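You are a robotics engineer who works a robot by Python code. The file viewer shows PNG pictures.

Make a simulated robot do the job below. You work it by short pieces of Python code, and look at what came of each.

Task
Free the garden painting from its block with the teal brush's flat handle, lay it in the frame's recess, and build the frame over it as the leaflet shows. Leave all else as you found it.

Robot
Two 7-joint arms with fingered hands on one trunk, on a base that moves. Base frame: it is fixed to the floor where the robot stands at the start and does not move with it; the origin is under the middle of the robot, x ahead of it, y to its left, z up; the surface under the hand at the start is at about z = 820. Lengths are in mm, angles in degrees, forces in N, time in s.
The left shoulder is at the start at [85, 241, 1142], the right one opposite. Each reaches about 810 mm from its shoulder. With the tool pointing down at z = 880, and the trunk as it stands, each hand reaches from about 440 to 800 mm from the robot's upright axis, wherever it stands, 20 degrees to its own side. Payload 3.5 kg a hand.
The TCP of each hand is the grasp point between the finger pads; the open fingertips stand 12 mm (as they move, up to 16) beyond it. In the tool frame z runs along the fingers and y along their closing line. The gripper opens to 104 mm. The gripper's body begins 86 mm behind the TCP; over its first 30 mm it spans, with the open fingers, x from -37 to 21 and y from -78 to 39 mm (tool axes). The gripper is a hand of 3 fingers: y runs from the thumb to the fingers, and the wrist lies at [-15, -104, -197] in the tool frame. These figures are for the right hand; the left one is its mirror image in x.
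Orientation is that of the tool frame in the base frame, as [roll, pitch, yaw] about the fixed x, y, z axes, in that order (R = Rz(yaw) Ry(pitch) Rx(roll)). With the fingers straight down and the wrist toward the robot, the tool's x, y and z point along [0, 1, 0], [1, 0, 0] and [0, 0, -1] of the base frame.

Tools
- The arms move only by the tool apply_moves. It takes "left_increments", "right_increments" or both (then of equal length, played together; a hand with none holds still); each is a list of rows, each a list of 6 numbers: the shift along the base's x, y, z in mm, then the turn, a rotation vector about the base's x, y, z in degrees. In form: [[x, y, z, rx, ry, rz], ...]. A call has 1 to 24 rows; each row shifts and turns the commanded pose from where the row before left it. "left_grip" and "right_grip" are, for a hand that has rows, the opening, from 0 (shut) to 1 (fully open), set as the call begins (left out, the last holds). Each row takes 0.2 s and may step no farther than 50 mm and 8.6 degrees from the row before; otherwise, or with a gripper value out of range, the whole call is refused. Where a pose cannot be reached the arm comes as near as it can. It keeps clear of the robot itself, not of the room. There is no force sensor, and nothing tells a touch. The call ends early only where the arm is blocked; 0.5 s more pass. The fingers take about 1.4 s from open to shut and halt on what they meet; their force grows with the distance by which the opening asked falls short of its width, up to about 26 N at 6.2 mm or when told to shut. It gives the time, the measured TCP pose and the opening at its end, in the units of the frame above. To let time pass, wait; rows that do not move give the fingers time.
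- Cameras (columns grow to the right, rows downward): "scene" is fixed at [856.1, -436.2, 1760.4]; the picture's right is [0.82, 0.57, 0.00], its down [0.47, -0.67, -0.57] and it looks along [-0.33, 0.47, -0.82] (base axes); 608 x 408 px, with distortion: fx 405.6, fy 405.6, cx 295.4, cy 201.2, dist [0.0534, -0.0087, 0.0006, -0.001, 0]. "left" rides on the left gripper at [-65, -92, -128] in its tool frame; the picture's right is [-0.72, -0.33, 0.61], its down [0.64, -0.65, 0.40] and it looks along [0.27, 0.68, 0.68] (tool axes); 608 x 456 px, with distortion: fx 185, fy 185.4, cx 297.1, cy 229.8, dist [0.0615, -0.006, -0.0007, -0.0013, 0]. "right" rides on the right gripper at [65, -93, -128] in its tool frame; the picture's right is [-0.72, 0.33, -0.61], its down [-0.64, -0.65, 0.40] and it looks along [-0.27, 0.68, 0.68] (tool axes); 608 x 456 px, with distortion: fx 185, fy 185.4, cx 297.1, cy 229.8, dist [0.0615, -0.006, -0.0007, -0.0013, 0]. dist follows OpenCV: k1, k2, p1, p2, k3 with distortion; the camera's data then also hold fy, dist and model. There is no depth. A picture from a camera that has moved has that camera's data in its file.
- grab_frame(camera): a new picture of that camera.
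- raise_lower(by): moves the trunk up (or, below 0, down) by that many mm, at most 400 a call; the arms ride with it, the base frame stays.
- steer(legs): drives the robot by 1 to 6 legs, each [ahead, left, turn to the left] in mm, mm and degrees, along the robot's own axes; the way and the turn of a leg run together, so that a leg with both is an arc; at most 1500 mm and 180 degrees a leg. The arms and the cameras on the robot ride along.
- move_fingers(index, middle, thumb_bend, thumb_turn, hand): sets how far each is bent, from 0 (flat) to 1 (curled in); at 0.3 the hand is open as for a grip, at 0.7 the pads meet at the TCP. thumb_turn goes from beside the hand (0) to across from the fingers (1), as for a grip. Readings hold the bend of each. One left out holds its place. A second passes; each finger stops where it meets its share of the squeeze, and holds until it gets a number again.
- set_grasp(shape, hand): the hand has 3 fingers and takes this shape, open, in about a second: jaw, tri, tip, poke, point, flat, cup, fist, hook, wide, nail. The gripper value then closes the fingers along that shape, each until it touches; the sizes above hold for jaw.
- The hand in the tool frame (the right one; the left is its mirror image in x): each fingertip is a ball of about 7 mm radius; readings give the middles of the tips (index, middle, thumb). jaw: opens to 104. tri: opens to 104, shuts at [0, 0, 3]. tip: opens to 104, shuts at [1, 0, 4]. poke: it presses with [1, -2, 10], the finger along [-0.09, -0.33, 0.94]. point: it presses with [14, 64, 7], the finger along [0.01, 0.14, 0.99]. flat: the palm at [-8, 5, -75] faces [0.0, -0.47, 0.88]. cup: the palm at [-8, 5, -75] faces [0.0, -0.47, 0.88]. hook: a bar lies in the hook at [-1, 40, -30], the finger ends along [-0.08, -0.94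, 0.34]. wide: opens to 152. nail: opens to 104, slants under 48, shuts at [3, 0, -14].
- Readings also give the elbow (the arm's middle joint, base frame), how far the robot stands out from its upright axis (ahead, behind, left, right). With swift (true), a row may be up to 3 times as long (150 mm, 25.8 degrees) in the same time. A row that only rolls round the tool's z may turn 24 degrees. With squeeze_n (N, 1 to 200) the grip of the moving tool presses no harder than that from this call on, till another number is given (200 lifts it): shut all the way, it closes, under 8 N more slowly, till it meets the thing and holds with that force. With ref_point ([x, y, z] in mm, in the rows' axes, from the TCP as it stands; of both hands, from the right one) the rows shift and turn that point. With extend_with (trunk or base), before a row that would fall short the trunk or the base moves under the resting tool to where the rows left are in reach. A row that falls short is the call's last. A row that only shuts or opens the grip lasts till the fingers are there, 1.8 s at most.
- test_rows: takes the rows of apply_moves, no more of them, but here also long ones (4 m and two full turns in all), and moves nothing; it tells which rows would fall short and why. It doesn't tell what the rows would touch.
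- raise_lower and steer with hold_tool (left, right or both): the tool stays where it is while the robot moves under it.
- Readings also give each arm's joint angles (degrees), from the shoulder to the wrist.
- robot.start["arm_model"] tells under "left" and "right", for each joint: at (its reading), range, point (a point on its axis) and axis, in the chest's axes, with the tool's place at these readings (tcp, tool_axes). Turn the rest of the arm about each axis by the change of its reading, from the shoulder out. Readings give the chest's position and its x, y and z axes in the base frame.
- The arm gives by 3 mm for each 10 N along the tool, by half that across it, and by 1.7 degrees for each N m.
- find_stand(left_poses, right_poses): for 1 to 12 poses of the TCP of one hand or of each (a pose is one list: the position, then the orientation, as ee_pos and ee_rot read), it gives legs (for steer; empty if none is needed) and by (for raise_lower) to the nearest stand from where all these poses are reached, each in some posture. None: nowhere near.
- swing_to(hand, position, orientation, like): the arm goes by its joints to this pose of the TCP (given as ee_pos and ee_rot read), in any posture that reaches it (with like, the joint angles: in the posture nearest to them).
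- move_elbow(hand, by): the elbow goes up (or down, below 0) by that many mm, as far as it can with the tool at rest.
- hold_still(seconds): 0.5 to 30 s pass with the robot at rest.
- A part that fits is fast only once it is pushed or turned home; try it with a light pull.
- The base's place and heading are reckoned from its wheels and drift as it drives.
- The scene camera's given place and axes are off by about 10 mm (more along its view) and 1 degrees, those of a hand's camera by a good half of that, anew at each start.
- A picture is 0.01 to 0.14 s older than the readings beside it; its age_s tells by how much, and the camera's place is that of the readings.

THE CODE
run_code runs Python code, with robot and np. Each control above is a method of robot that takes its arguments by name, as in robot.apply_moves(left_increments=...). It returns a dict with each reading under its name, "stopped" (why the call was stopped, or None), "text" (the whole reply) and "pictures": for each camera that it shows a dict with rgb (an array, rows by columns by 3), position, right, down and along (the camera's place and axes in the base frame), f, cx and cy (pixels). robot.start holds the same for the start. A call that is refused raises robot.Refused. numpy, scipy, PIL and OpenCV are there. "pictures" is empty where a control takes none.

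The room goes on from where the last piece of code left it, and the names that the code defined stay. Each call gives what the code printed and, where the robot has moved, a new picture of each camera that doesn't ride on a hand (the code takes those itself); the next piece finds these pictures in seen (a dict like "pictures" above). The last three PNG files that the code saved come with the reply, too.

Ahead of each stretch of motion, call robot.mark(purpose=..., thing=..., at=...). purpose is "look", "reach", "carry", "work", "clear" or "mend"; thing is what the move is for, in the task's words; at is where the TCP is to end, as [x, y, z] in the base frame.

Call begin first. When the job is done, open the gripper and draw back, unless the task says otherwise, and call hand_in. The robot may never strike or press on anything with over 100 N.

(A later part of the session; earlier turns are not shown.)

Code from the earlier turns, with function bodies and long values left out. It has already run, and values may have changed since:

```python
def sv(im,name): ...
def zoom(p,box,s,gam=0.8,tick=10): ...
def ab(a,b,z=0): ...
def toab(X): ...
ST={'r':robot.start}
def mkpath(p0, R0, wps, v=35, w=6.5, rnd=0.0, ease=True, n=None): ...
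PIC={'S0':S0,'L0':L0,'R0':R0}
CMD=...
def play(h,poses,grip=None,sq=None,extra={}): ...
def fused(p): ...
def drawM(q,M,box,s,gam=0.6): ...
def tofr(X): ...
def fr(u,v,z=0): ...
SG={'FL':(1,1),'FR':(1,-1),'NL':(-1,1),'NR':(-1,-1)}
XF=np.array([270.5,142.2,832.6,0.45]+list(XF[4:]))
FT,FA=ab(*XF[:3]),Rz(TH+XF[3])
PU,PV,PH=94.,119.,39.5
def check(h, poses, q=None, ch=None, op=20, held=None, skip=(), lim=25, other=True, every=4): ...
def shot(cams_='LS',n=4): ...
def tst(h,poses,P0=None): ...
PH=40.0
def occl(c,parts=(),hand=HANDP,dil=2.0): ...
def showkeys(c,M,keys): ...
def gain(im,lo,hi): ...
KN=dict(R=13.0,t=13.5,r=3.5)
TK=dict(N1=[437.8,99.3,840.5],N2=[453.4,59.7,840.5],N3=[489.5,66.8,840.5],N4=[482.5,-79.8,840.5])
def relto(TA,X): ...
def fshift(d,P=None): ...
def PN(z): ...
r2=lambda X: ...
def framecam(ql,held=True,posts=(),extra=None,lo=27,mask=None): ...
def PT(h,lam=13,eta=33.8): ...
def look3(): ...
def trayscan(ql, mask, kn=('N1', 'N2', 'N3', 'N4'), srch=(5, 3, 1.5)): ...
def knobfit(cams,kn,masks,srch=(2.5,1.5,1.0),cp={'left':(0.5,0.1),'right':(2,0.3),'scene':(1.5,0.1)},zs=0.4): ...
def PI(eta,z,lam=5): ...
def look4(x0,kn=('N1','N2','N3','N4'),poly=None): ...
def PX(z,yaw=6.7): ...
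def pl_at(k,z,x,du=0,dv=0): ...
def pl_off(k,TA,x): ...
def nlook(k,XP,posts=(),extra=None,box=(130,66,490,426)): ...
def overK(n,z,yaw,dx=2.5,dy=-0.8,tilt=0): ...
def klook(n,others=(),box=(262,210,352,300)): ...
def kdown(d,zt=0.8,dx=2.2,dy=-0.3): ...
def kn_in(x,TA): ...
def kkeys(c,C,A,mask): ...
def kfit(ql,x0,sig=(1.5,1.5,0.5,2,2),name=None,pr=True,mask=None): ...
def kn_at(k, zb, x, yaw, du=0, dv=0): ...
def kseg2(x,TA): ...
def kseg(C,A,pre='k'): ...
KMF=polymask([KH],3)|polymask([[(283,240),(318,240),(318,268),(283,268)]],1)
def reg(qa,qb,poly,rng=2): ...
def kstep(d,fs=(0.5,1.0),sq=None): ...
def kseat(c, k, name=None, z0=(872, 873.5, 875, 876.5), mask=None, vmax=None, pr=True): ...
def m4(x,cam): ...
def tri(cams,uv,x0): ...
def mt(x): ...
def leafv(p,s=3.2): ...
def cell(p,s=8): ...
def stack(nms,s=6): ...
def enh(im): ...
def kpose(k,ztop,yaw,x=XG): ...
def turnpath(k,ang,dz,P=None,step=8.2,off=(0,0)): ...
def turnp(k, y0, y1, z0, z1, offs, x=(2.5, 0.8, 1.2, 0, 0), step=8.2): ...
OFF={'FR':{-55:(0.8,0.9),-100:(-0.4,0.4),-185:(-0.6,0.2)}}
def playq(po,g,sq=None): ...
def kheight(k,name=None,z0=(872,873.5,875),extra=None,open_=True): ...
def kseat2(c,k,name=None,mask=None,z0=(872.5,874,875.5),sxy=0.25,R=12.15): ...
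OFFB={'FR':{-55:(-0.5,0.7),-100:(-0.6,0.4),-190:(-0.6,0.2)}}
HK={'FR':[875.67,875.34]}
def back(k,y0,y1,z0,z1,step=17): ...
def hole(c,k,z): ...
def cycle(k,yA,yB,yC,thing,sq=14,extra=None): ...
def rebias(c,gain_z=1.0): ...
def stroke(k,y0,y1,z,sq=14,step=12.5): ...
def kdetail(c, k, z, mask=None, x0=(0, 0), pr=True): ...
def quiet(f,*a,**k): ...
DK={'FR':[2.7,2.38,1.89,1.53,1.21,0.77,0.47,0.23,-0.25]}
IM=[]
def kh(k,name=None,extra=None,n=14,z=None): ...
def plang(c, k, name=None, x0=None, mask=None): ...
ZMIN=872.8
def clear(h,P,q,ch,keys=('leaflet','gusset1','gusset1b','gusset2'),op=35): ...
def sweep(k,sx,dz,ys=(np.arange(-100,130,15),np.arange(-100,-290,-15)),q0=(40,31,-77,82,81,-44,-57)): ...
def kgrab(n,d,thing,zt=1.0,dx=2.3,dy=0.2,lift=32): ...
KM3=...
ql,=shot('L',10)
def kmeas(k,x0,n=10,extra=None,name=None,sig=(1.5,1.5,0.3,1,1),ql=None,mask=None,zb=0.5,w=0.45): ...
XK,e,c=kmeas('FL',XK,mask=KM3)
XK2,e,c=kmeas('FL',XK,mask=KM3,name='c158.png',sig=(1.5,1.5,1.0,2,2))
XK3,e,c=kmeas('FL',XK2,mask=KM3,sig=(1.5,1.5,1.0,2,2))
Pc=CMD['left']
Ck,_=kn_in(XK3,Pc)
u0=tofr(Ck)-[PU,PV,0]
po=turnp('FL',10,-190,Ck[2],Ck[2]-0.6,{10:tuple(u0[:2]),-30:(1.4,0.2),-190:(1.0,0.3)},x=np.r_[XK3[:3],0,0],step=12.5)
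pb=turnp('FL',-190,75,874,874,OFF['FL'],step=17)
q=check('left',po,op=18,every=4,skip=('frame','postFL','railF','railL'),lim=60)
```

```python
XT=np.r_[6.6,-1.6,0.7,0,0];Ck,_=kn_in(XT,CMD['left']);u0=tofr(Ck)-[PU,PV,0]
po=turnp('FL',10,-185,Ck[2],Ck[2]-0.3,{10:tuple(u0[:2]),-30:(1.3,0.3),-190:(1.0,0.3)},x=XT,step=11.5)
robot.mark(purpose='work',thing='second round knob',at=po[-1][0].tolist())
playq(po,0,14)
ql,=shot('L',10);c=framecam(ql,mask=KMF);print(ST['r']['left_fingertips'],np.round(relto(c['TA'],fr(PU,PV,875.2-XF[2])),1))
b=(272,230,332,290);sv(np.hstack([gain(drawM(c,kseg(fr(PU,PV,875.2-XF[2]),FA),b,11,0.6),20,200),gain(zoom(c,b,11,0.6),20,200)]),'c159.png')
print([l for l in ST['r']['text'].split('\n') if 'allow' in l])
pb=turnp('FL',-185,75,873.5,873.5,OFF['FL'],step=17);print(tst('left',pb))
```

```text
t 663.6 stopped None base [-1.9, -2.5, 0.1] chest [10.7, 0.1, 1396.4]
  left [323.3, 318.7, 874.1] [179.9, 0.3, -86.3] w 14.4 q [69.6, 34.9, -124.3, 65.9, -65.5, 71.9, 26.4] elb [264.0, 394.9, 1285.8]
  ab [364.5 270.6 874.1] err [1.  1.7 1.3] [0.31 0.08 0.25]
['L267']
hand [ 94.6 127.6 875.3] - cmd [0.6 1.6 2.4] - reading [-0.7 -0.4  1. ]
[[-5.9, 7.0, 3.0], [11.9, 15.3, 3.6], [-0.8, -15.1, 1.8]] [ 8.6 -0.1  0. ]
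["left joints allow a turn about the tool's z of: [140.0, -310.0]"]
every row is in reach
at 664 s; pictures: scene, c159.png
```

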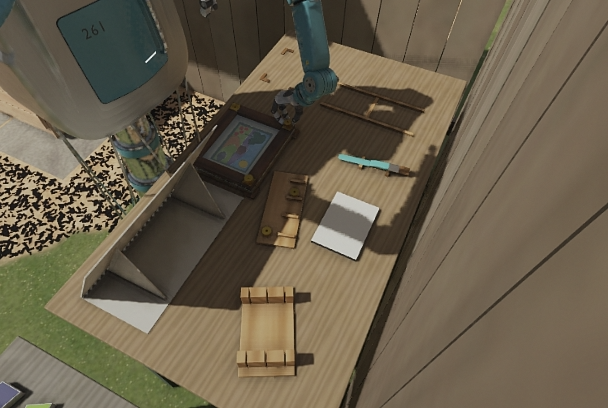

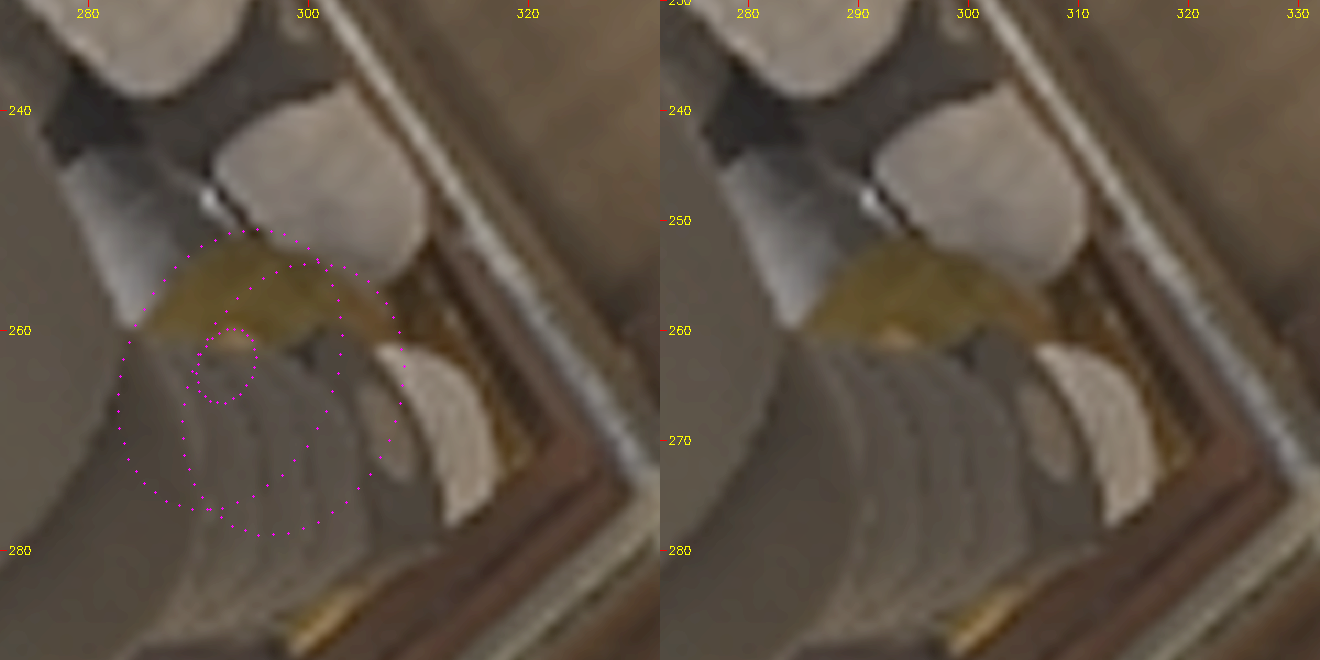

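```python
def blend(po,n=3):
    # ease from the present aim into the path's first poses
    P=CMD['left'];d=P[0]-po[0][0];return [(p+d*max(0,1-(i+1)/n),R) for i,(p,R) in enumerate(po)]
def back(k,y0,y1,z0,z1,step=18,g=0.33):
    playq(blend(turnp(k,y0,y1,z0,z1,OFFB[k],step=step)),g)
OFF['FL']={100:(1.4,0.2),10:(1.6,0.2),-190:(0.2,-0.6),-280:(0.8,0)};OFFB['FL']=OFF['FL']
pb=turnp('FL',-185,100,873,873,OFF['FL'],step=30);pf=turnp('FL',100,-260,873,873,OFF['FL'],step=32);print(len(pb)+len(pf),tst('left',pb+pf))
robot.mark(purpose='work',thing='second round knob',at=kpose('FL',874,100)[0].tolist())
back('FL',-185,100,872.6,873.0)
DK['FL']=[2.6];HK['FL']=[875.4];x,c=kh('FL','c160.png');rebias(c,0.7);sv(IM[-1],'c161.png');print([l for l in ST['r']['text'].split('\n') if 'allow' in l])
sv(drawM(c,showkeys(c,c['M'],c['K']),(0,0,608,456),2,0.6),'c162.png')
```

```text
24 every row is in reach
t 667.6 stopped None base [-1.9, -2.5, 0.1] chest [10.4, -0.0, 1396.0]
  left [324.6, 308.6, 874.9] [179.9, -0.3, -160.9] w 35.8 q [37.1, 37.3, -77.1, 89.1, 37.1, -104.9, 164.7] elb [181.9, 401.7, 1194.1]
  ab [364.4 260.4 874.9] err [-3.2 -1.4  0.7] [0.04 0.31 0.65]
['L268']
hand [ 94.9 117.3 875.7] - cmd [-3.1 -1.5  1.5] - reading [-0.6 -0.3  0.1]
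L268 top [874.16 874.18 874.2 ] x [  0.    -0.01 874.18  12.17   3.25] in hand [0.6 1.8 1.5]
L268 depth 2.38 [-0.26 -0.38  2.1   0.5 ] phase 29.3 amp 0.1 R 12.83
["left joints allow a turn about the tool's z of: [360.0, -30.0]"]
at 668 s; pictures: scene, c160.png, c161.png, c162.png
```

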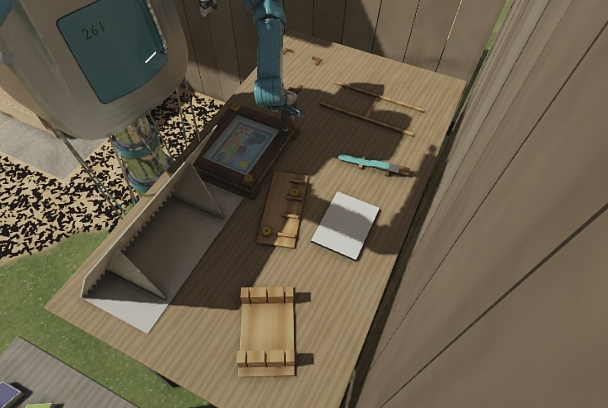

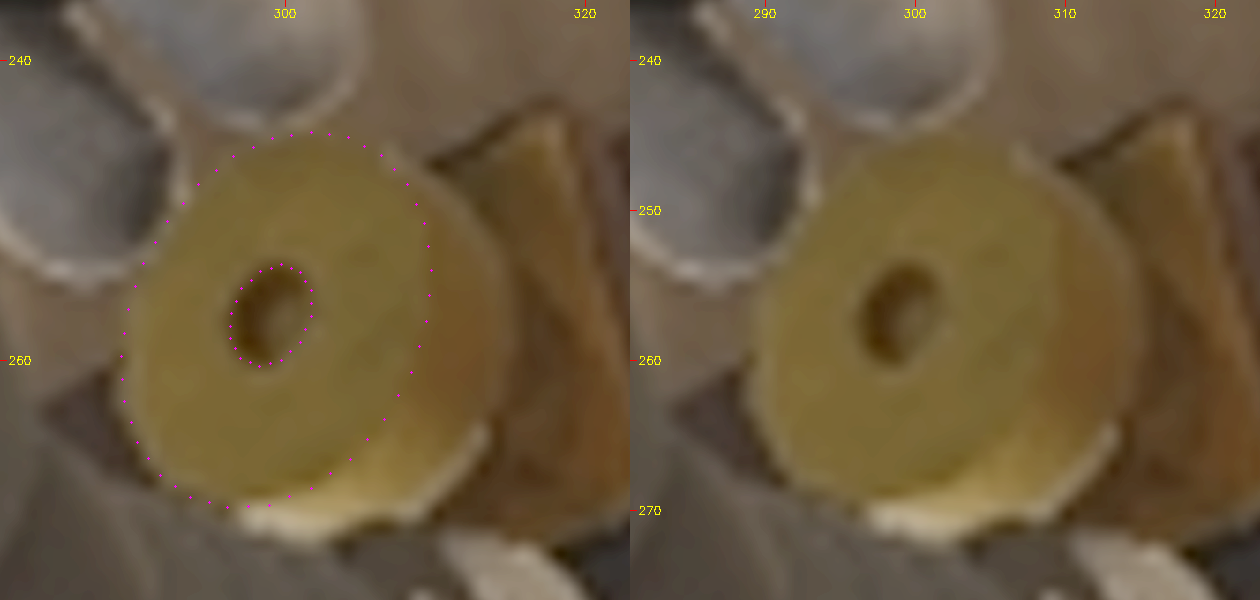

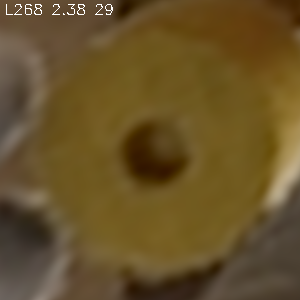

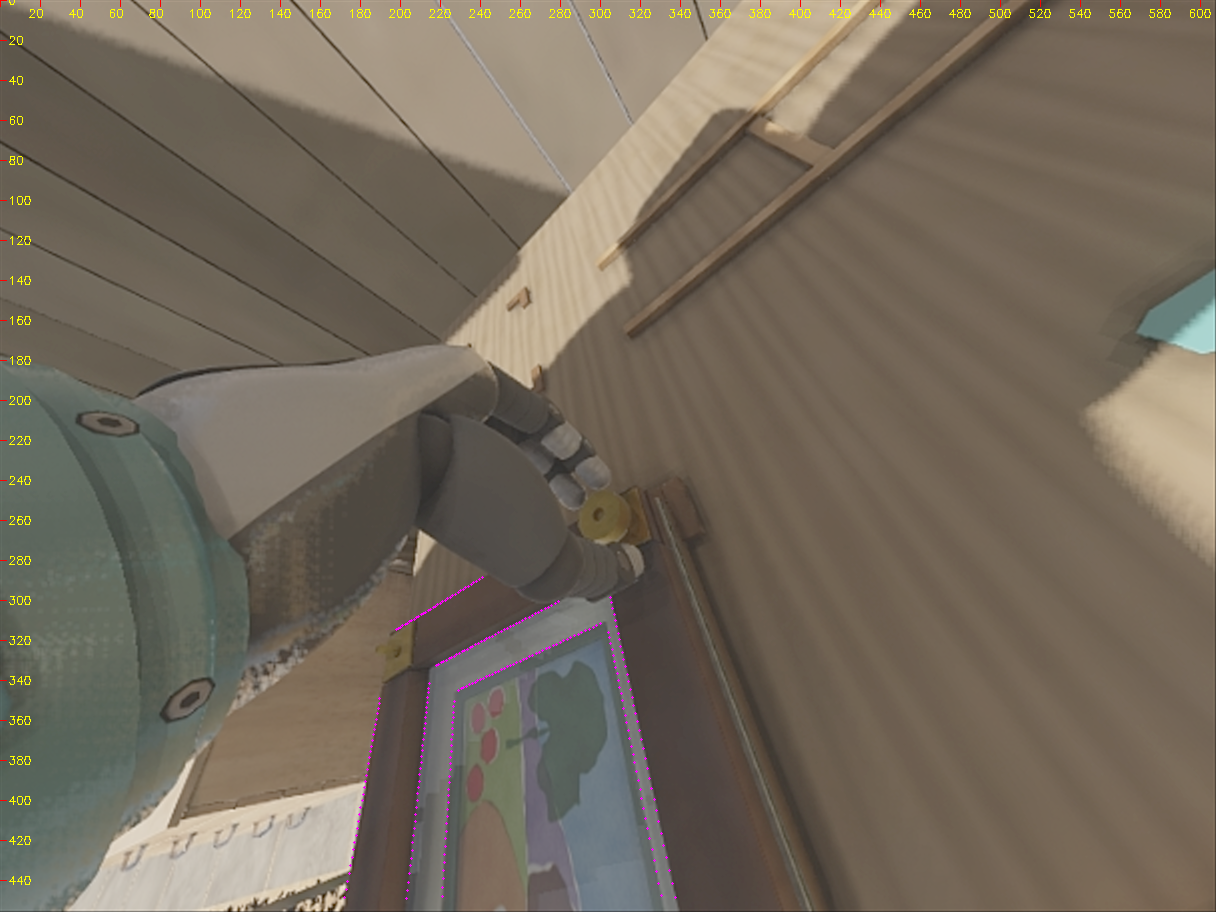

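```python
def stroke(k,y0,y1,z,sq=14,step=15.5,x=(2.5,0.8,1.2,0,0)):
    playq([CMD['left']]+blend(turnp(k,y0,y1,z,z-0.9*abs(y1-y0)/360,OFF[k],x=x,step=step)),0,sq)
def cycle(k,yA,yB,yC,thing,sq=14,extra=None,step=15.5):
    dz=0.9*abs(yB-yA)/360;z=max(872.75+DK[k][-1]-0.8,ZMIN+dz)
    robot.mark(purpose='work',thing=thing,at=kpose(k,z,yB)[0].tolist());stroke(k,yA,yB,z,sq,step)
    if ST['r']['stopped']: raise RuntimeError('stopped')
    print('   tips',ST['r']['left_fingertips'])
    robot.mark(purpose='work',thing=thing,at=kpose(k,z,yC)[0].tolist());back(k,yB,yC,z-dz,max(z-dz,ZMIN))
    if ST['r']['stopped']: raise RuntimeError('stopped')
    return kh(k,extra=extra,z=872.3+DK[k][-1]-dz)
ZMIN=872.7;OFF['FL'][100]=(2.6,0.8)
x,c=cycle('FL',100,-230,100,'second round knob');rebias(c,0.7);print(DK['FL']);sv(np.hstack(IM[-2:]),'c163.png');plang(c,'FL','c164.png')
```

```text
t 674.1 stopped None base [-1.9, -2.5, 0.1] chest [9.2, 0.5, 1394.5]
  left [324.2, 312.7, 875.1] [179.9, 0.3, -131.4] w 17.5 q [71.2, 30.2, -126.9, 78.4, -92.0, 77.4, 13.0] elb [275.3, 370.9, 1284.8]
  ab [364.6 264.5 875.1] err [-1.9  1.9  0.4] [ 0.27 -0.16  0.15]
   tips [[-6.9, 13.9, 3.1], [10.4, 14.5, 4.2], [-1.0, -17.2, 2.5]]
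t 678.7 stopped None base [-1.9, -2.5, 0.1] chest [9.9, 0.5, 1395.7]
  left [328.3, 311.4, 876.1] [180.0, 0.0, -161.3] w 34.1 q [43.0, 38.3, -85.3, 89.3, 42.3, -101.6, 168.1] elb [199.5, 404.8, 1203.6]
  ab [368.4 262.7 876.1] err [-0.3  0.3  1.4] [0.   0.   0.25]
['L269']
hand [ 98.4 118.8 876.3] - cmd [-0.8 -0.7  1.6] - reading [-0.6 -0.6  0.3]
L269 top [873.57 873.47 873.42] x [  0.01  -0.03 873.47  12.25   3.25] in hand [4.3 1.  2.9]
L269 depth 1.33 [ 0.05 -0.07  2.08  0.5 ] phase 21.6 amp 0.24 R 12.41
[2.6, 2.38, 1.33]
plate [-2.1 -1.5  0.8] [ 1.   0.2 -1.5]
at 679 s; pictures: scene, c163.png, c164.png
```

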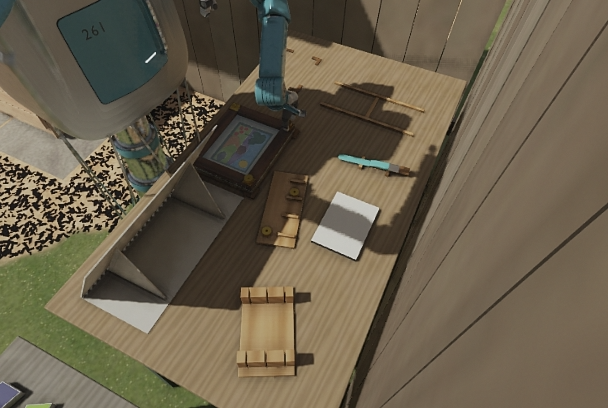

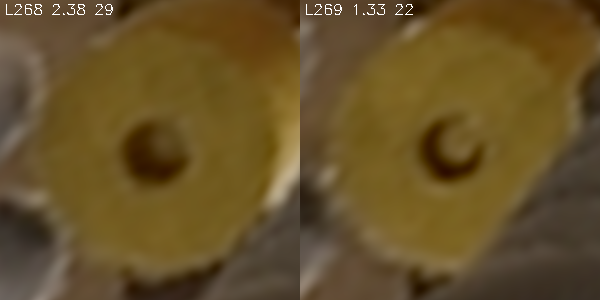

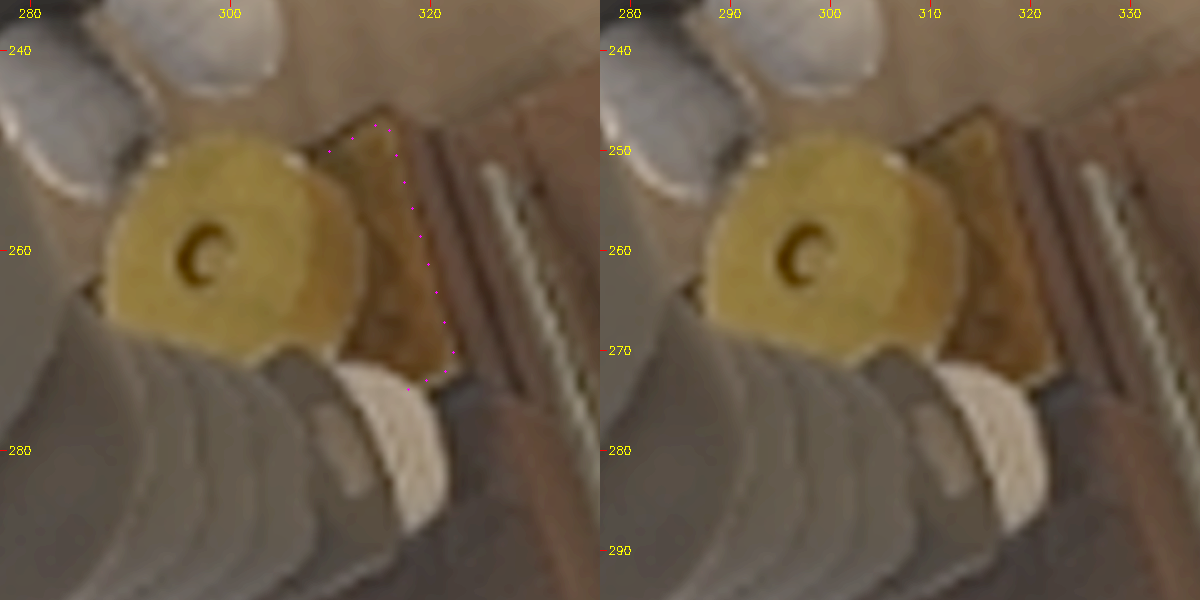

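```python
OFF['FL'][100]=(1.8,0.7);OFF['FL'][-280]=(1.4,-0.6)
for i in range(2):
    x,c=cycle('FL',100,-230,100,'second round knob');rebias(c,0.7)
    if abs(x[0])>1 or abs(x[1])>1 or DK['FL'][-2]-DK['FL'][-1]<0.5: break
print(DK['FL']);sv(np.hstack(IM[-3:]),'c165.png');plang(c,'FL','c166.png')
```

```text
t 684.5 stopped None base [-1.9, -2.5, 0.1] chest [10.0, 1.6, 1395.3]
  left [326.5, 312.9, 875.8] [179.8, 0.0, -131.5] w 16.1 q [70.4, 30.8, -125.2, 78.0, -93.0, 78.5, 12.3] elb [277.0, 372.7, 1279.6]
  ab [366.9 264.4 875.8] err [0.1 2.1 1.9] [0.15 0.13 0.05]
   tips [[-7.3, 12.1, 2.9], [11.8, 15.4, 3.6], [-2.7, -14.7, 2.2]]
t 688.9 stopped None base [-1.9, -2.5, 0.1] chest [9.7, -0.1, 1395.0]
  left [324.5, 311.7, 875.6] [179.8, -0.2, -161.4] w 35.5 q [43.2, 38.3, -86.0, 89.5, 42.6, -101.6, 168.4] elb [198.6, 405.7, 1206.0]
  ab [364.7 263.5 875.6] err [-3.2  1.2  1.7] [0.16 0.23 0.15]
['L270']
hand [ 96.7 118.8 876.3] - cmd [-1.7 -0.6  2.4] - reading [ 0.5 -0.9  0.4]
L270 top [873.03 873.04 873.03] x [  0.03   0.03 873.03  12.16   3.25] in hand [2.6 0.7 3.2]
L270 depth 0.42 [-0.09 -0.19  2.06  0.55] phase 15.1 amp 0.14 R 12.38
   aim resynced by 1.2
t 694.7 stopped None base [-1.9, -2.5, 0.1] chest [9.9, 0.3, 1395.1]
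  left [326.6, 312.7, 875.0] [179.5, 0.2, -131.7] w 16.2 q [70.1, 30.8, -124.7, 77.8, -93.4, 79.1, 12.1] elb [277.0, 372.9, 1281.4]
  ab [366.9 264.2 875. ] err [0.2 1.8 1.1] [ 0.51  0.17 -0.15]
   tips [[-6.1, 12.7, 2.6], [11.0, 15.1, 3.9], [-0.6, -16.3, 2.8]]
t 699.0 stopped None base [-1.9, -2.5, 0.1] chest [9.3, -0.7, 1395.7]
  left [324.4, 310.3, 874.6] [179.8, -0.2, -161.5] w 34.3 q [42.9, 38.4, -86.0, 89.6, 42.3, -101.5, 168.4] elb [200.1, 405.0, 1204.0]
  ab [364.4 262.1 874.6] err [-3.5 -0.2  0.7] [0.16 0.23 0.05]
['L271']
hand [ 95.2 119.  875.1] - cmd [-3.2 -0.4  1.2] - reading [-0.2  0.5  0.2]
L271 top [872.42 872.42 872.47] x [  0.07   0.06 872.42  12.16   3.25] in hand [1.1 0.3 2.7]
L271 depth 0.14 [0.07 0.13 2.06 0.53] phase 0.2 amp 0.28 R 12.27
[2.6, 2.38, 1.33, 0.42, 0.14]
plate [-12.6   2.9   2.8] [ 0.  -0.2  2.8]
at 699 s; pictures: scene, c165.png, c166.png
```

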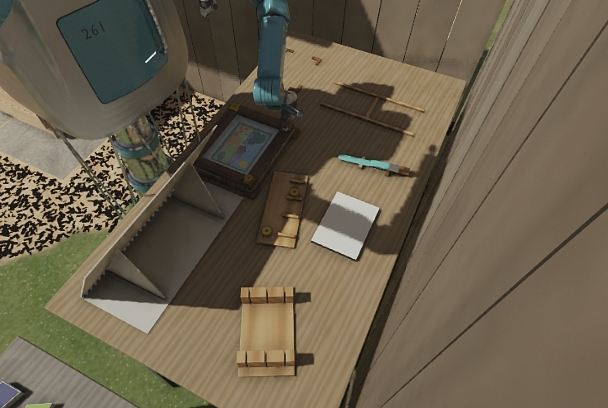

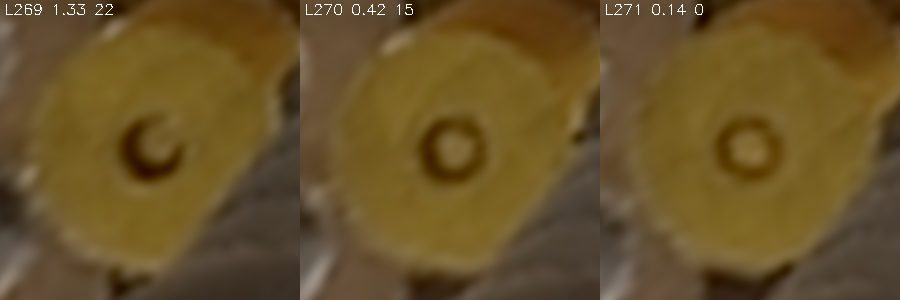

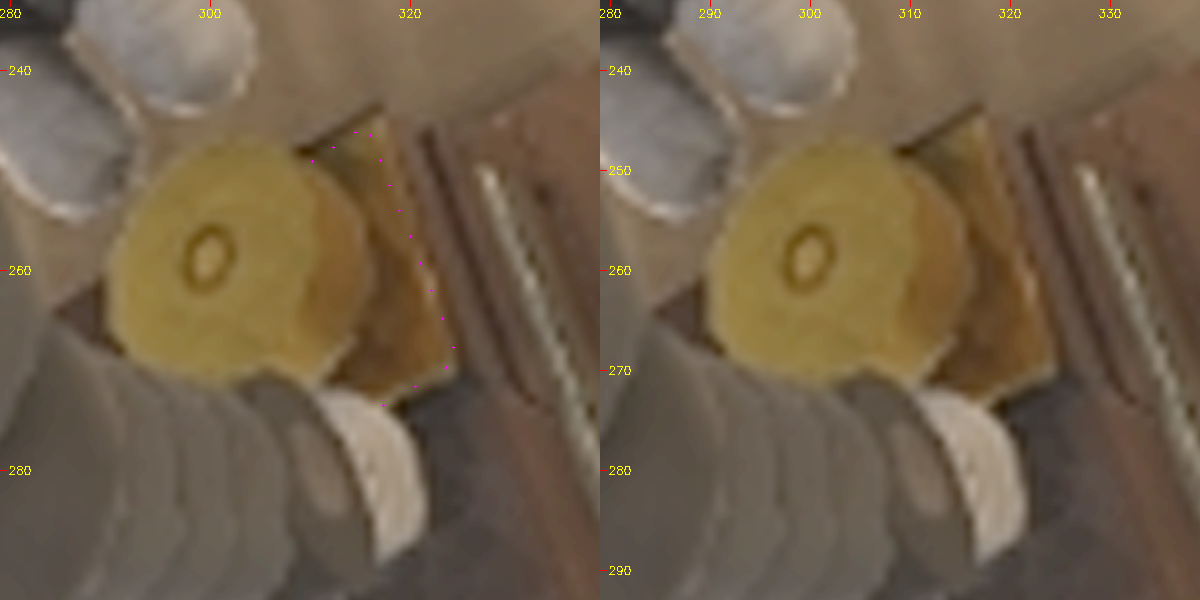

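```python
ZMIN=872.3;OFF['FL'][100]=(2.8,0.6)
x,c=cycle('FL',100,-80,100,'second round knob',sq=18,step=13);rebias(c,0.7)
print(DK['FL']);sv(np.hstack(IM[-3:]),'c167.png');plang(c,'FL','c168.png')
```

```text
t 703.4 stopped None base [-1.9, -2.5, 0.1] chest [9.4, -0.9, 1396.1]
  left [318.5, 308.0, 874.7] [179.9, 0.0, 18.5] w 15.4 q [53.2, 63.7, -106.6, 88.3, -44.1, 21.0, 84.6] elb [150.2, 499.6, 1289.5]
  ab [358.3 260.7 874.7] err [-3.7 -1.4  1.2] [-0.1  -0.02  0.05]
   tips [[-4.4, 12.7, 3.8], [12.2, 14.0, 4.4], [-0.1, -15.9, 2.7]]
t 706.2 stopped None base [-1.9, -2.5, 0.1] chest [9.2, -0.5, 1395.6]
  left [327.7, 311.2, 874.6] [-180.0, 0.0, -161.3] w 34.8 q [42.4, 38.3, -85.0, 89.4, 41.9, -101.6, 168.1] elb [198.4, 404.6, 1206.9]
  ab [367.8 262.6 874.6] err [-1.1  0.3  1.1] [-0.   -0.    0.25]
['L272']
hand [ 97.3 118.6 875.3] - cmd [-2.1 -0.7  1.8] - reading [-1.1 -1.9  0.4]
L272 top [871.64 871.62 871.61] x [  0.11   0.07 871.62  12.21   3.25] in hand [3.  1.1 3.7]
L272 depth -0.28 [-0.21  0.08  2.1   0.52] phase 16.8 amp 0.24 R 12.43
   aim resynced by 0.8
[2.6, 2.38, 1.33, 0.42, 0.14, -0.28]
plate [-14.1  -2.8   3.4] [-0.1  0.1 -2.8]
at 706 s; pictures: scene, c167.png, c168.png
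```

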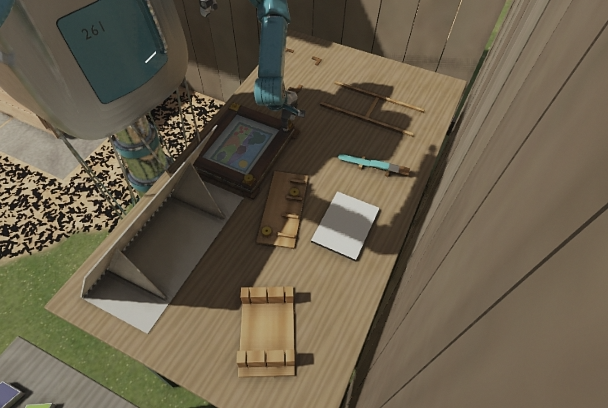

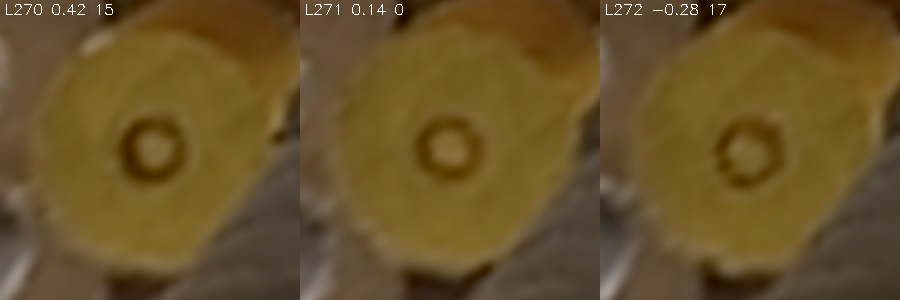

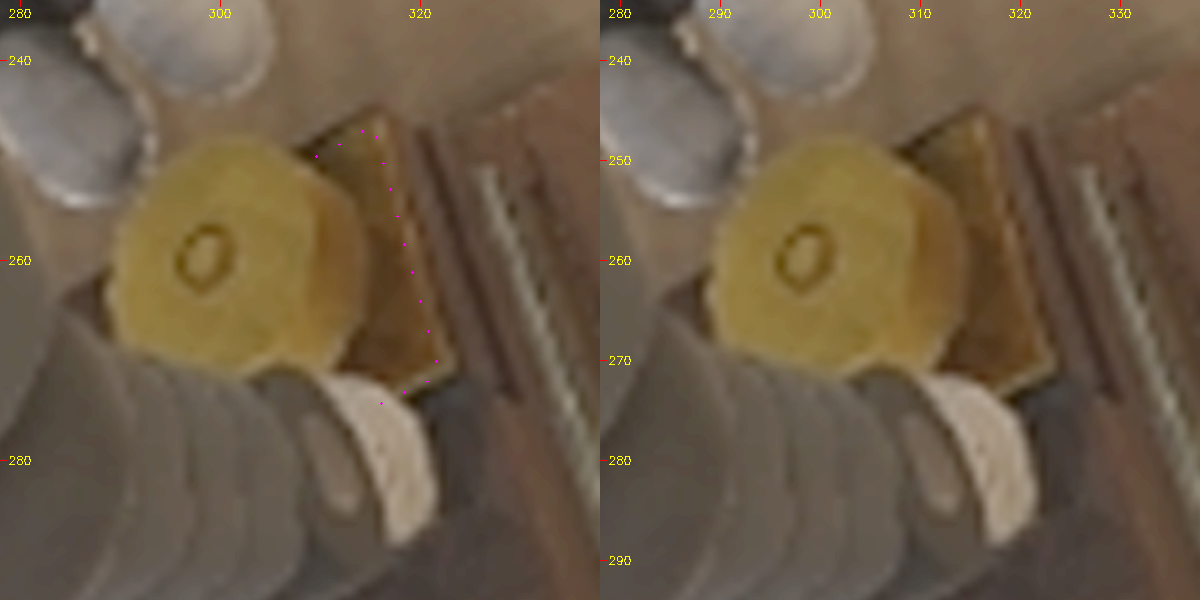

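```python
ZMIN=872.0
x,c=cycle('FL',100,-230,100,'second round knob',sq=16);rebias(c,0.7)
print(DK['FL']);sv(np.hstack(IM[-3:]),'c169.png');plang(c,'FL','c170.png',x0=(-3,0,3))
```

```text
t 712.6 stopped None base [-1.9, -2.5, 0.1] chest [8.3, -0.1, 1393.5]
  left [325.5, 316.4, 876.5] [179.7, 0.6, -131.8] w 10.9 q [70.5, 31.5, -124.6, 78.9, -93.9, 79.3, 12.7] elb [276.4, 379.8, 1284.6]
  ab [366.4 268.  876.5] err [-0.4  5.7  3.3] [ 0.62 -0.26 -0.25]
   tips [[-6.5, 6.5, 2.6], [11.2, 12.9, 5.1], [-7.7, -7.8, 0.2]]
t 717.3 stopped None base [-1.9, -2.5, 0.1] chest [9.1, -0.6, 1395.9]
  left [324.6, 310.6, 876.0] [180.0, -0.2, -161.5] w 35.3 q [43.0, 38.5, -85.8, 89.7, 42.4, -101.4, 168.2] elb [196.6, 407.6, 1206.8]
  ab [364.7 262.4 876. ] err [-4.3  0.2  2.8] [-0.04  0.2   0.05]
['L273']
hand [ 96.  119.6 876.2] - cmd [-3.4  0.4  3. ] - reading [-0.  -0.1  0.3]
L273 top [871.06 871.07 871.05] x [ -0.    -0.02 871.06  12.19   3.25] in hand [ 2.1 -0.3  5.2]
L273 depth -1.26 [0.04 0.08 2.11 0.49] phase 2.0 amp 0.11 R 12.58
   aim resynced by 1.6
[2.6, 2.38, 1.33, 0.42, 0.14, -0.28, -1.26]
plate [4.  6.6 7.3] [0.2 0.1 6.6]
at 717 s; pictures: scene, c169.png, c170.png
```

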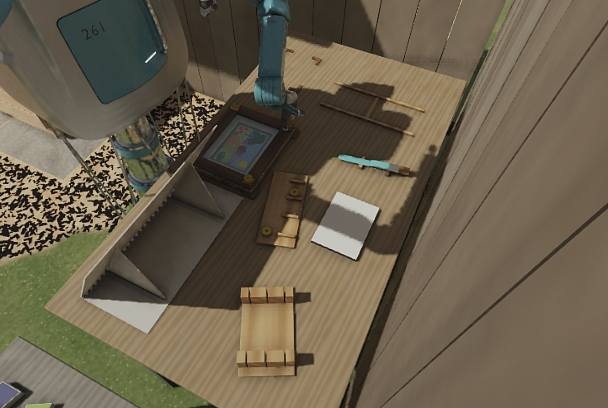

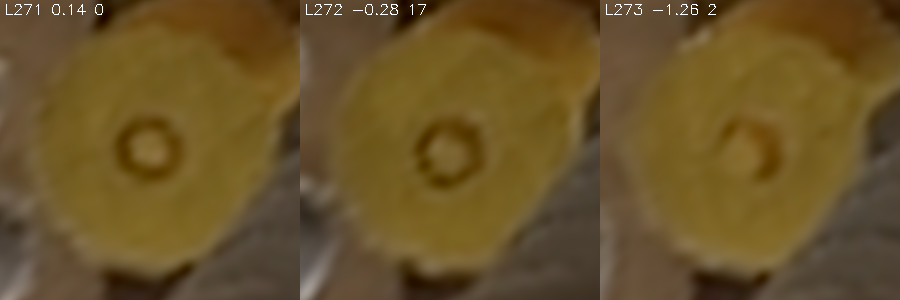

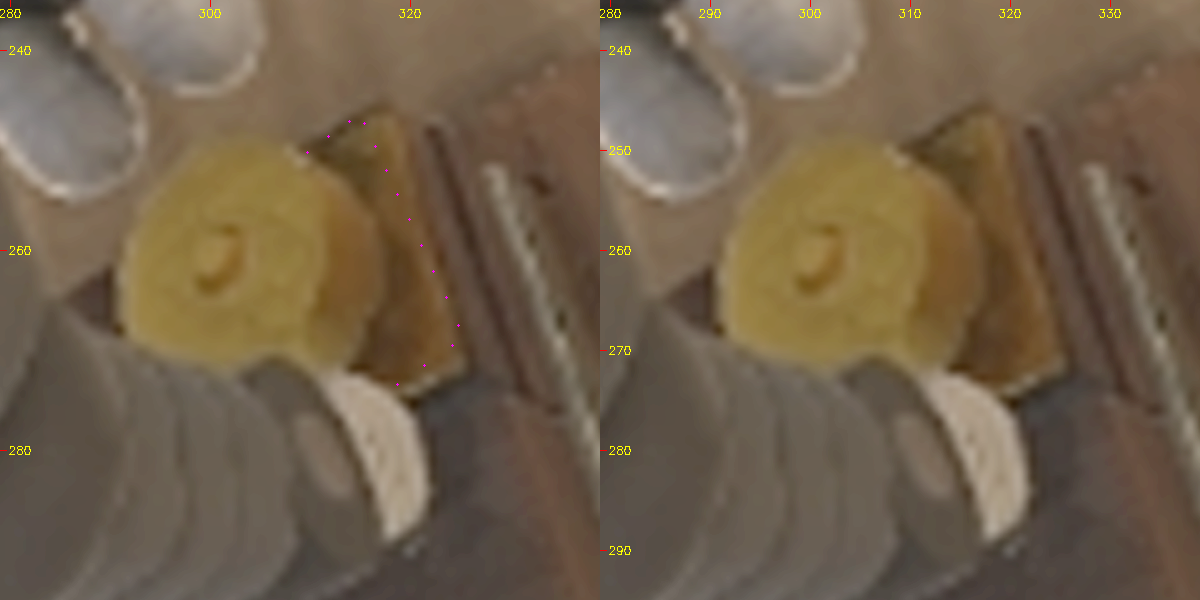

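```python
robot.mark(purpose='work',thing='second round knob',at=kpose('FL',872,30)[0].tolist())
P0=kn_at('FL',871.9-12,np.array([2.5,0.8,1.2,0,0]),100,3.0,0.3)
po=turnp('FL',100,30,871.9,871.8,{100:(3.0,0.3),30:(2.2,0.3)},step=10)
playq([P0]*4+po,0,20);print(ST['r']['left_fingertips'],ST['r']['left_bend'])
ql,=shot('L',10);c=framecam(ql,mask=KMF);print(np.round(relto(c['TA'],fr(PU,PV,871.3-XF[2])),1))
b=(272,230,332,290);sv(np.hstack([gain(drawM(c,kseg(fr(PU,PV,871.3-XF[2]),FA),b,11,0.6),20,200),gain(zoom(c,b,11,0.6),20,200)]),'c171.png')
```

```text
t 720.4 stopped None base [-1.9, -2.5, 0.1] chest [10.5, -0.6, 1395.7]
  left [327.7, 306.0, 874.8] [179.7, 0.5, 127.7] w 11.1 q [50.2, 51.8, -111.2, 109.2, 5.3, -76.5, 132.5] elb [178.4, 459.5, 1250.3]
  ab [367.1 257.4 874.8] err [ 0.8 -2.3  1.8] [-0.28 -0.51 -0.75]
[[-6.3, 6.5, 2.3], [11.9, 16.6, 4.2], [-8.2, -4.3, -1.0]] [0.71, 0.62, 0.66, 0.99]
['L274']
hand [ 98.  111.3 875.3] - cmd [ 1.3 -5.5  2.3] - reading [ 0.  -2.6  0.6]
[8.8 0.2 3.9]
at 720 s; pictures: scene, c171.png
```

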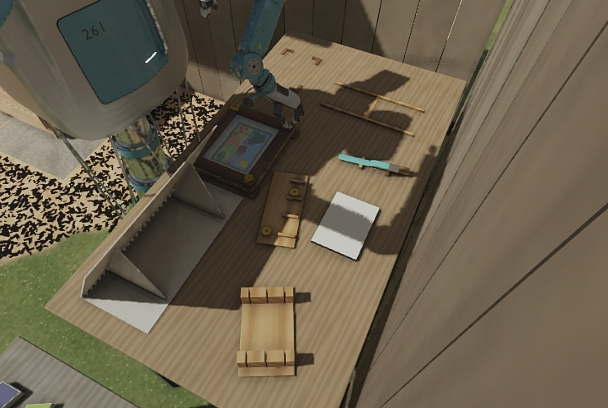

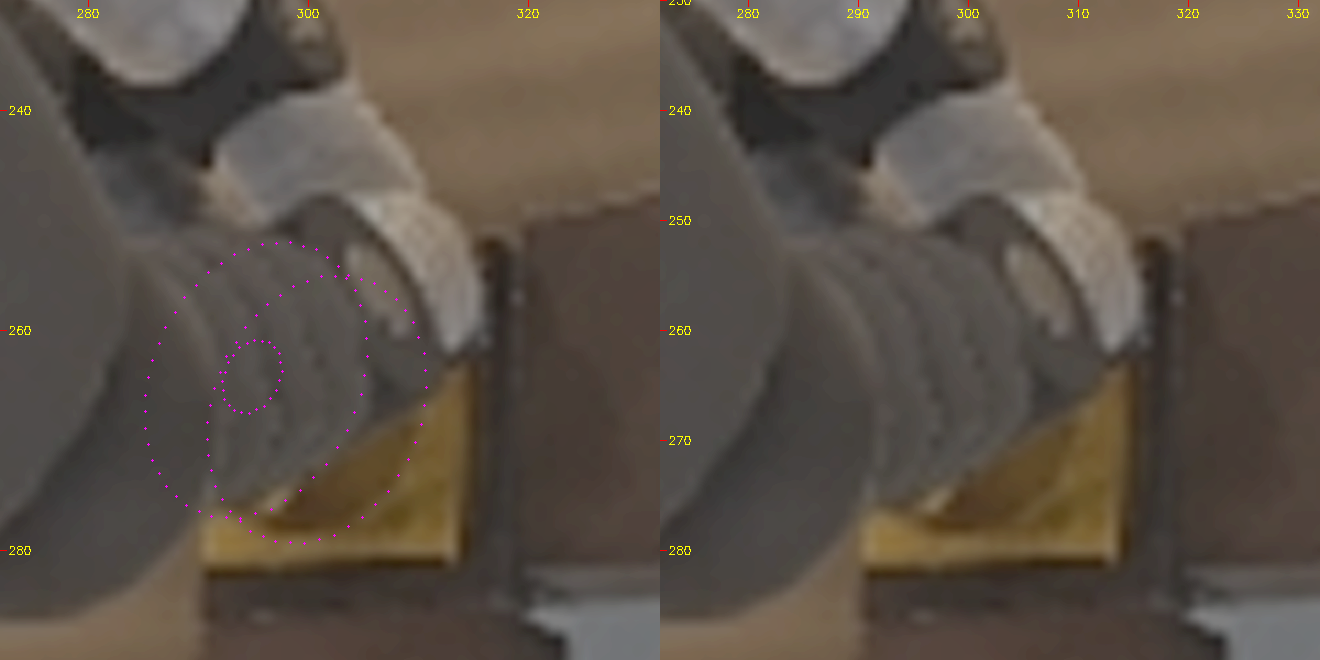

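```python
robot.mark(purpose='clear',thing='second round knob',at=fshift([0,0,20])[0].tolist())
P=CMD['left'];play('left',[fshift([0,0,z],P) for z in (0.5,3,10,17,20)],grip=0.36,sq=14)
x,c=kh('FL',z=871.3);plang(c,'FL','c172.png',x0=(-3,0,3));sv(np.hstack(IM[-2:]),'c173.png')
ql=fused(PIC[c['name']]);sv(drawM(c,showkeys(c,c['M'],c['K']),(0,0,608,456),2,0.6),'c174.png')
res,cs,M=knobfit([ql],['N3'],[occl(ql,[],dil=1.5)],cp={'left':(0.01,0.005)},srch=(3.5,2,1.2),zs=0.3)
```

```text
t 722.5 stopped None base [-1.9, -2.5, 0.1] chest [8.4, -0.2, 1395.5]
  left [324.4, 308.7, 892.9] [179.8, -0.1, 128.3] w 37.8 q [51.4, 54.4, -110.3, 113.6, 6.7, -78.7, 130.8] elb [174.6, 468.7, 1259.7]
  ab [364.2 260.5 892.9] err [-2.1  0.9 -0.1] [ 0.19 -0.12 -0.15]
['L275']
hand [ 94.5 115.8 894.5] - cmd [-2.2 -0.9  1.5] - reading [-0.3 -1.8  0.7]
L275 top [871.3  871.3  871.27] x [  0.19  -0.13 871.3   12.23   3.25] in hand [ 2.8  1.1 23.3]
L275 depth -1.49 [0.13 0.02 2.12 0.51] phase 14.0 amp 0.13 R 12.42
plate [-1.1 -0.9 -1. ] [ 0.7 -0.2 -1. ]
{'N3': [490.5, 59.6, 840.1]}
at 723 s; pictures: scene, c172.png, c173.png, c174.png
```

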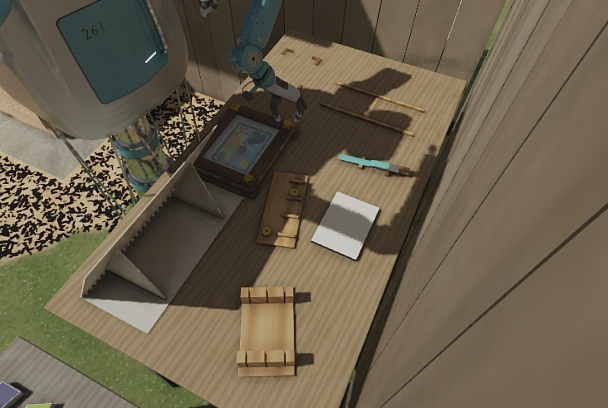

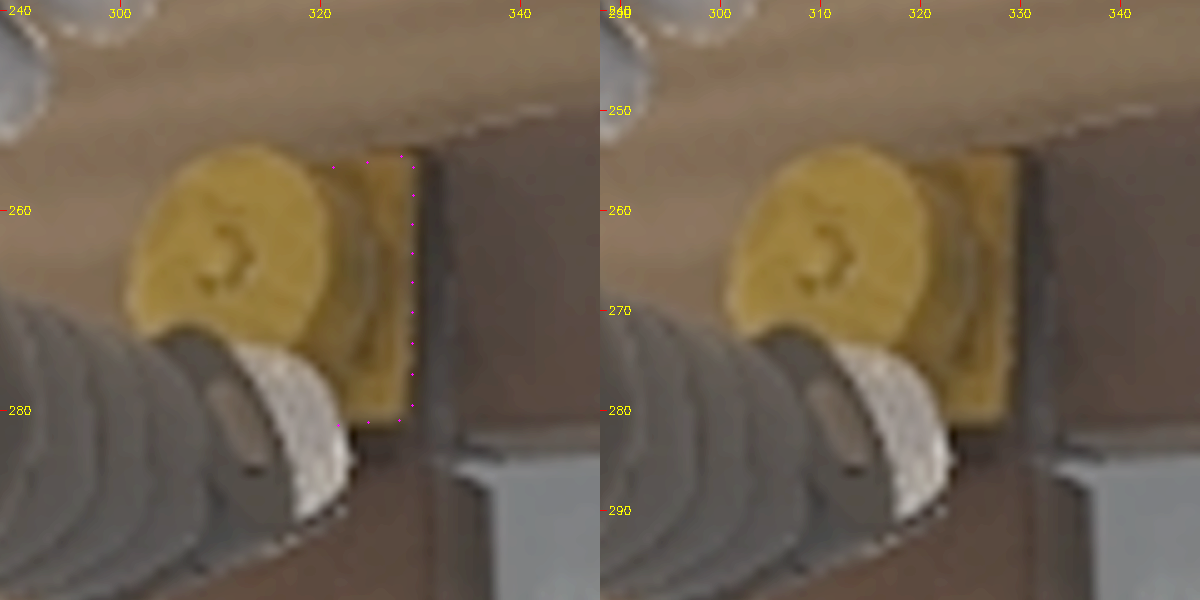

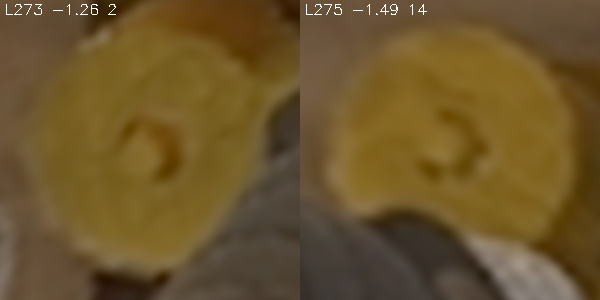

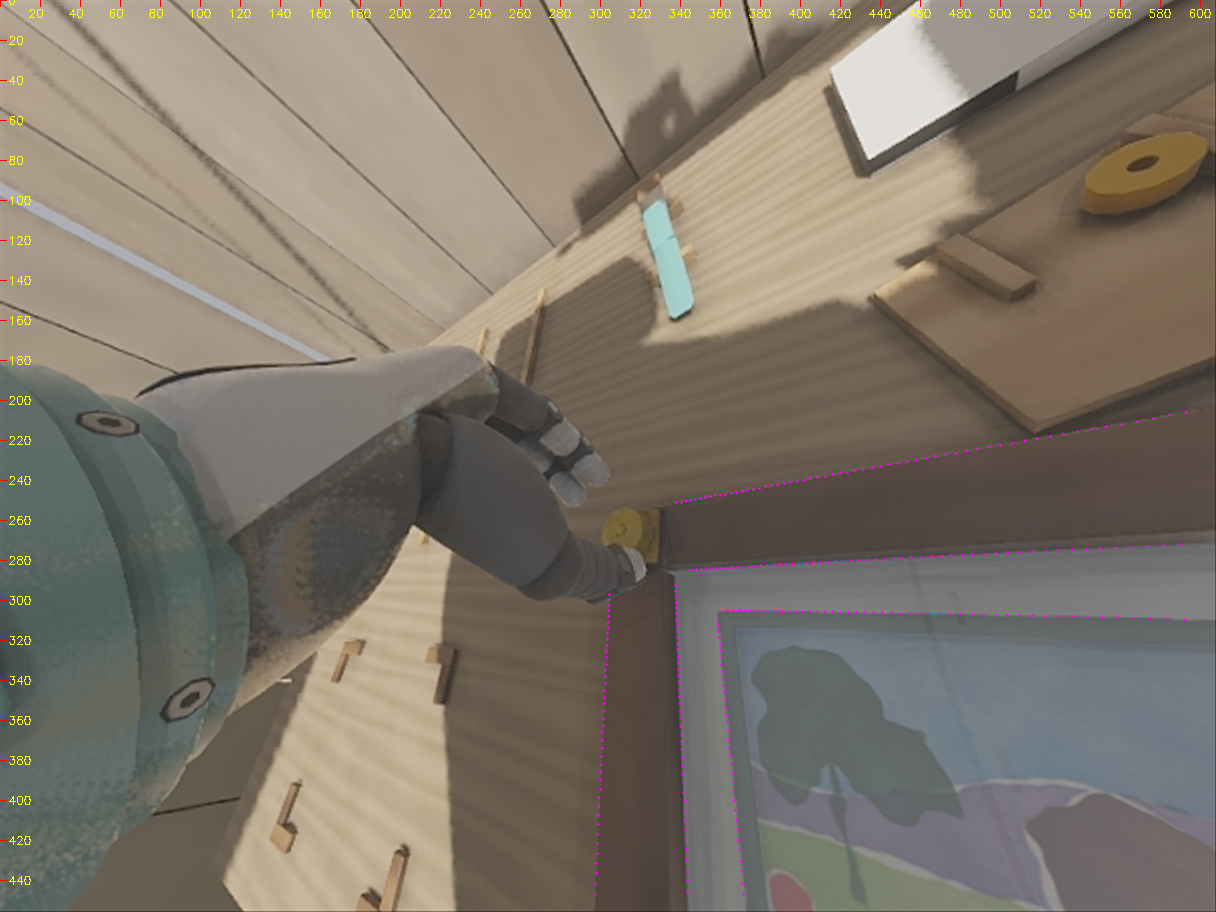

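```python
TK['N3']=[490.7,59.6,840.0]
P=CMD['left'];T=overK('N3',860,26,dx=1.0,dy=0)
po=mkpath(*P,[(ab(385,235,902),P[1]),(ab(480,80,890),T[1]),(T[0]+[0,0,12],T[1]),T],v=36,w=8,rnd=0.6)
print([np.round(toab(p[0])).astype(int).tolist() for p in po]);check('left',po+[overK('N3',841,26,dx=1.0,dy=0)],op=36,every=3,skip=('frame','postFL','tray'),lim=45);print(tst('left',po+[overK('N3',841,26,dx=1.0,dy=0)]))
```

```text
[[375, 248, 897], [391, 225, 901], [409, 196, 899], [426, 168, 897], [444, 139, 895], [461, 110, 892], [478, 82, 887], [489, 63, 873], [491, 59, 860]]
   0 [375 248 897] [  48   53 -104  112    8  -80  127] 0.0
   3 [426 168 897] [ 40  39 -84 101   8 -84 111] 0.0
   6 [478  82 887] [ 46  22 -86  81  13 -80 108] 0.0
   9 [491  59 841] [ 42  12 -82  62   7 -71 105] 0.0
  clearances {'railF': (30.2, 0, 'h2'), 'railL': (31.2, 0, 'h1'), 'leaflet': (25.6, 7, 'h17'), 'table': (9.7, 9, 'h1'), 'gusset1': (43.0, 9, 'h18')}
every row is in reach
at 723 s; pictures: scene
```

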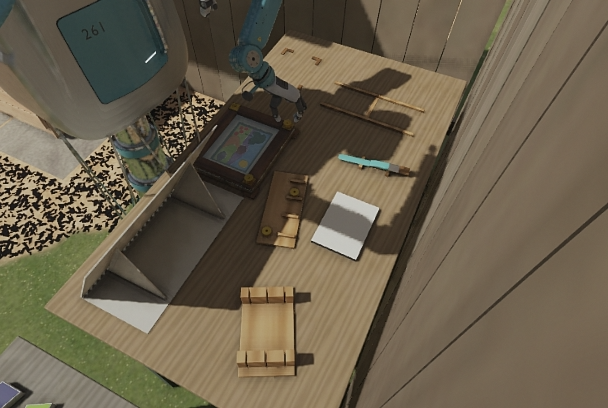

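```python
P=CMD['left'];T=overK('N3',860,23,dx=1.0,dy=0)
po=mkpath(*P,[(ab(385,235,902),P[1]),(ab(484,88,890),T[1]),(T[0]+[0,0,10],T[1]),T],v=34,w=8,rnd=0.6)
check('left',po,op=36,every=0,skip=('frame','postFL','tray'),lim=45)
robot.mark(purpose='reach',thing='third round knob',at=overK('N3',841,23,dx=1.0,dy=0)[0].tolist())
play('left',po)
ql,d,res=klook('N3')
```

```text
clearances {'railF': (29.6, 0, 'h1'), 'railL': (30.4, 0, 'h1'), 'leaflet': (28.7, 8, 'h17'), 'table': (28.7, 9, 'h1')}
t 724.9 stopped None base [-1.9, -2.5, 0.1] chest [8.4, -0.1, 1395.3]
  left [476.2, 126.8, 863.3] [179.9, -0.1, 120.8] w 37.5 q [54.9, 14.6, -102.7, 69.5, 21.2, -70.9, 114.9] elb [265.3, 289.6, 1213.0]
  ab [489.2  59.3 863.3] err [-1.9  0.6  3.3] [ 0.13 -0.05 -0.2 ]
['L276']
{'N3': [490.8, 59.2, 840.0]}
N3 in tool [-0.1  1.2 22.5] [[-5.6, 25.5, 4.4], [10.6, 25.5, 3.7], [-0.8, -26.9, 3.6]]
at 725 s; pictures: scene, L276.png
```

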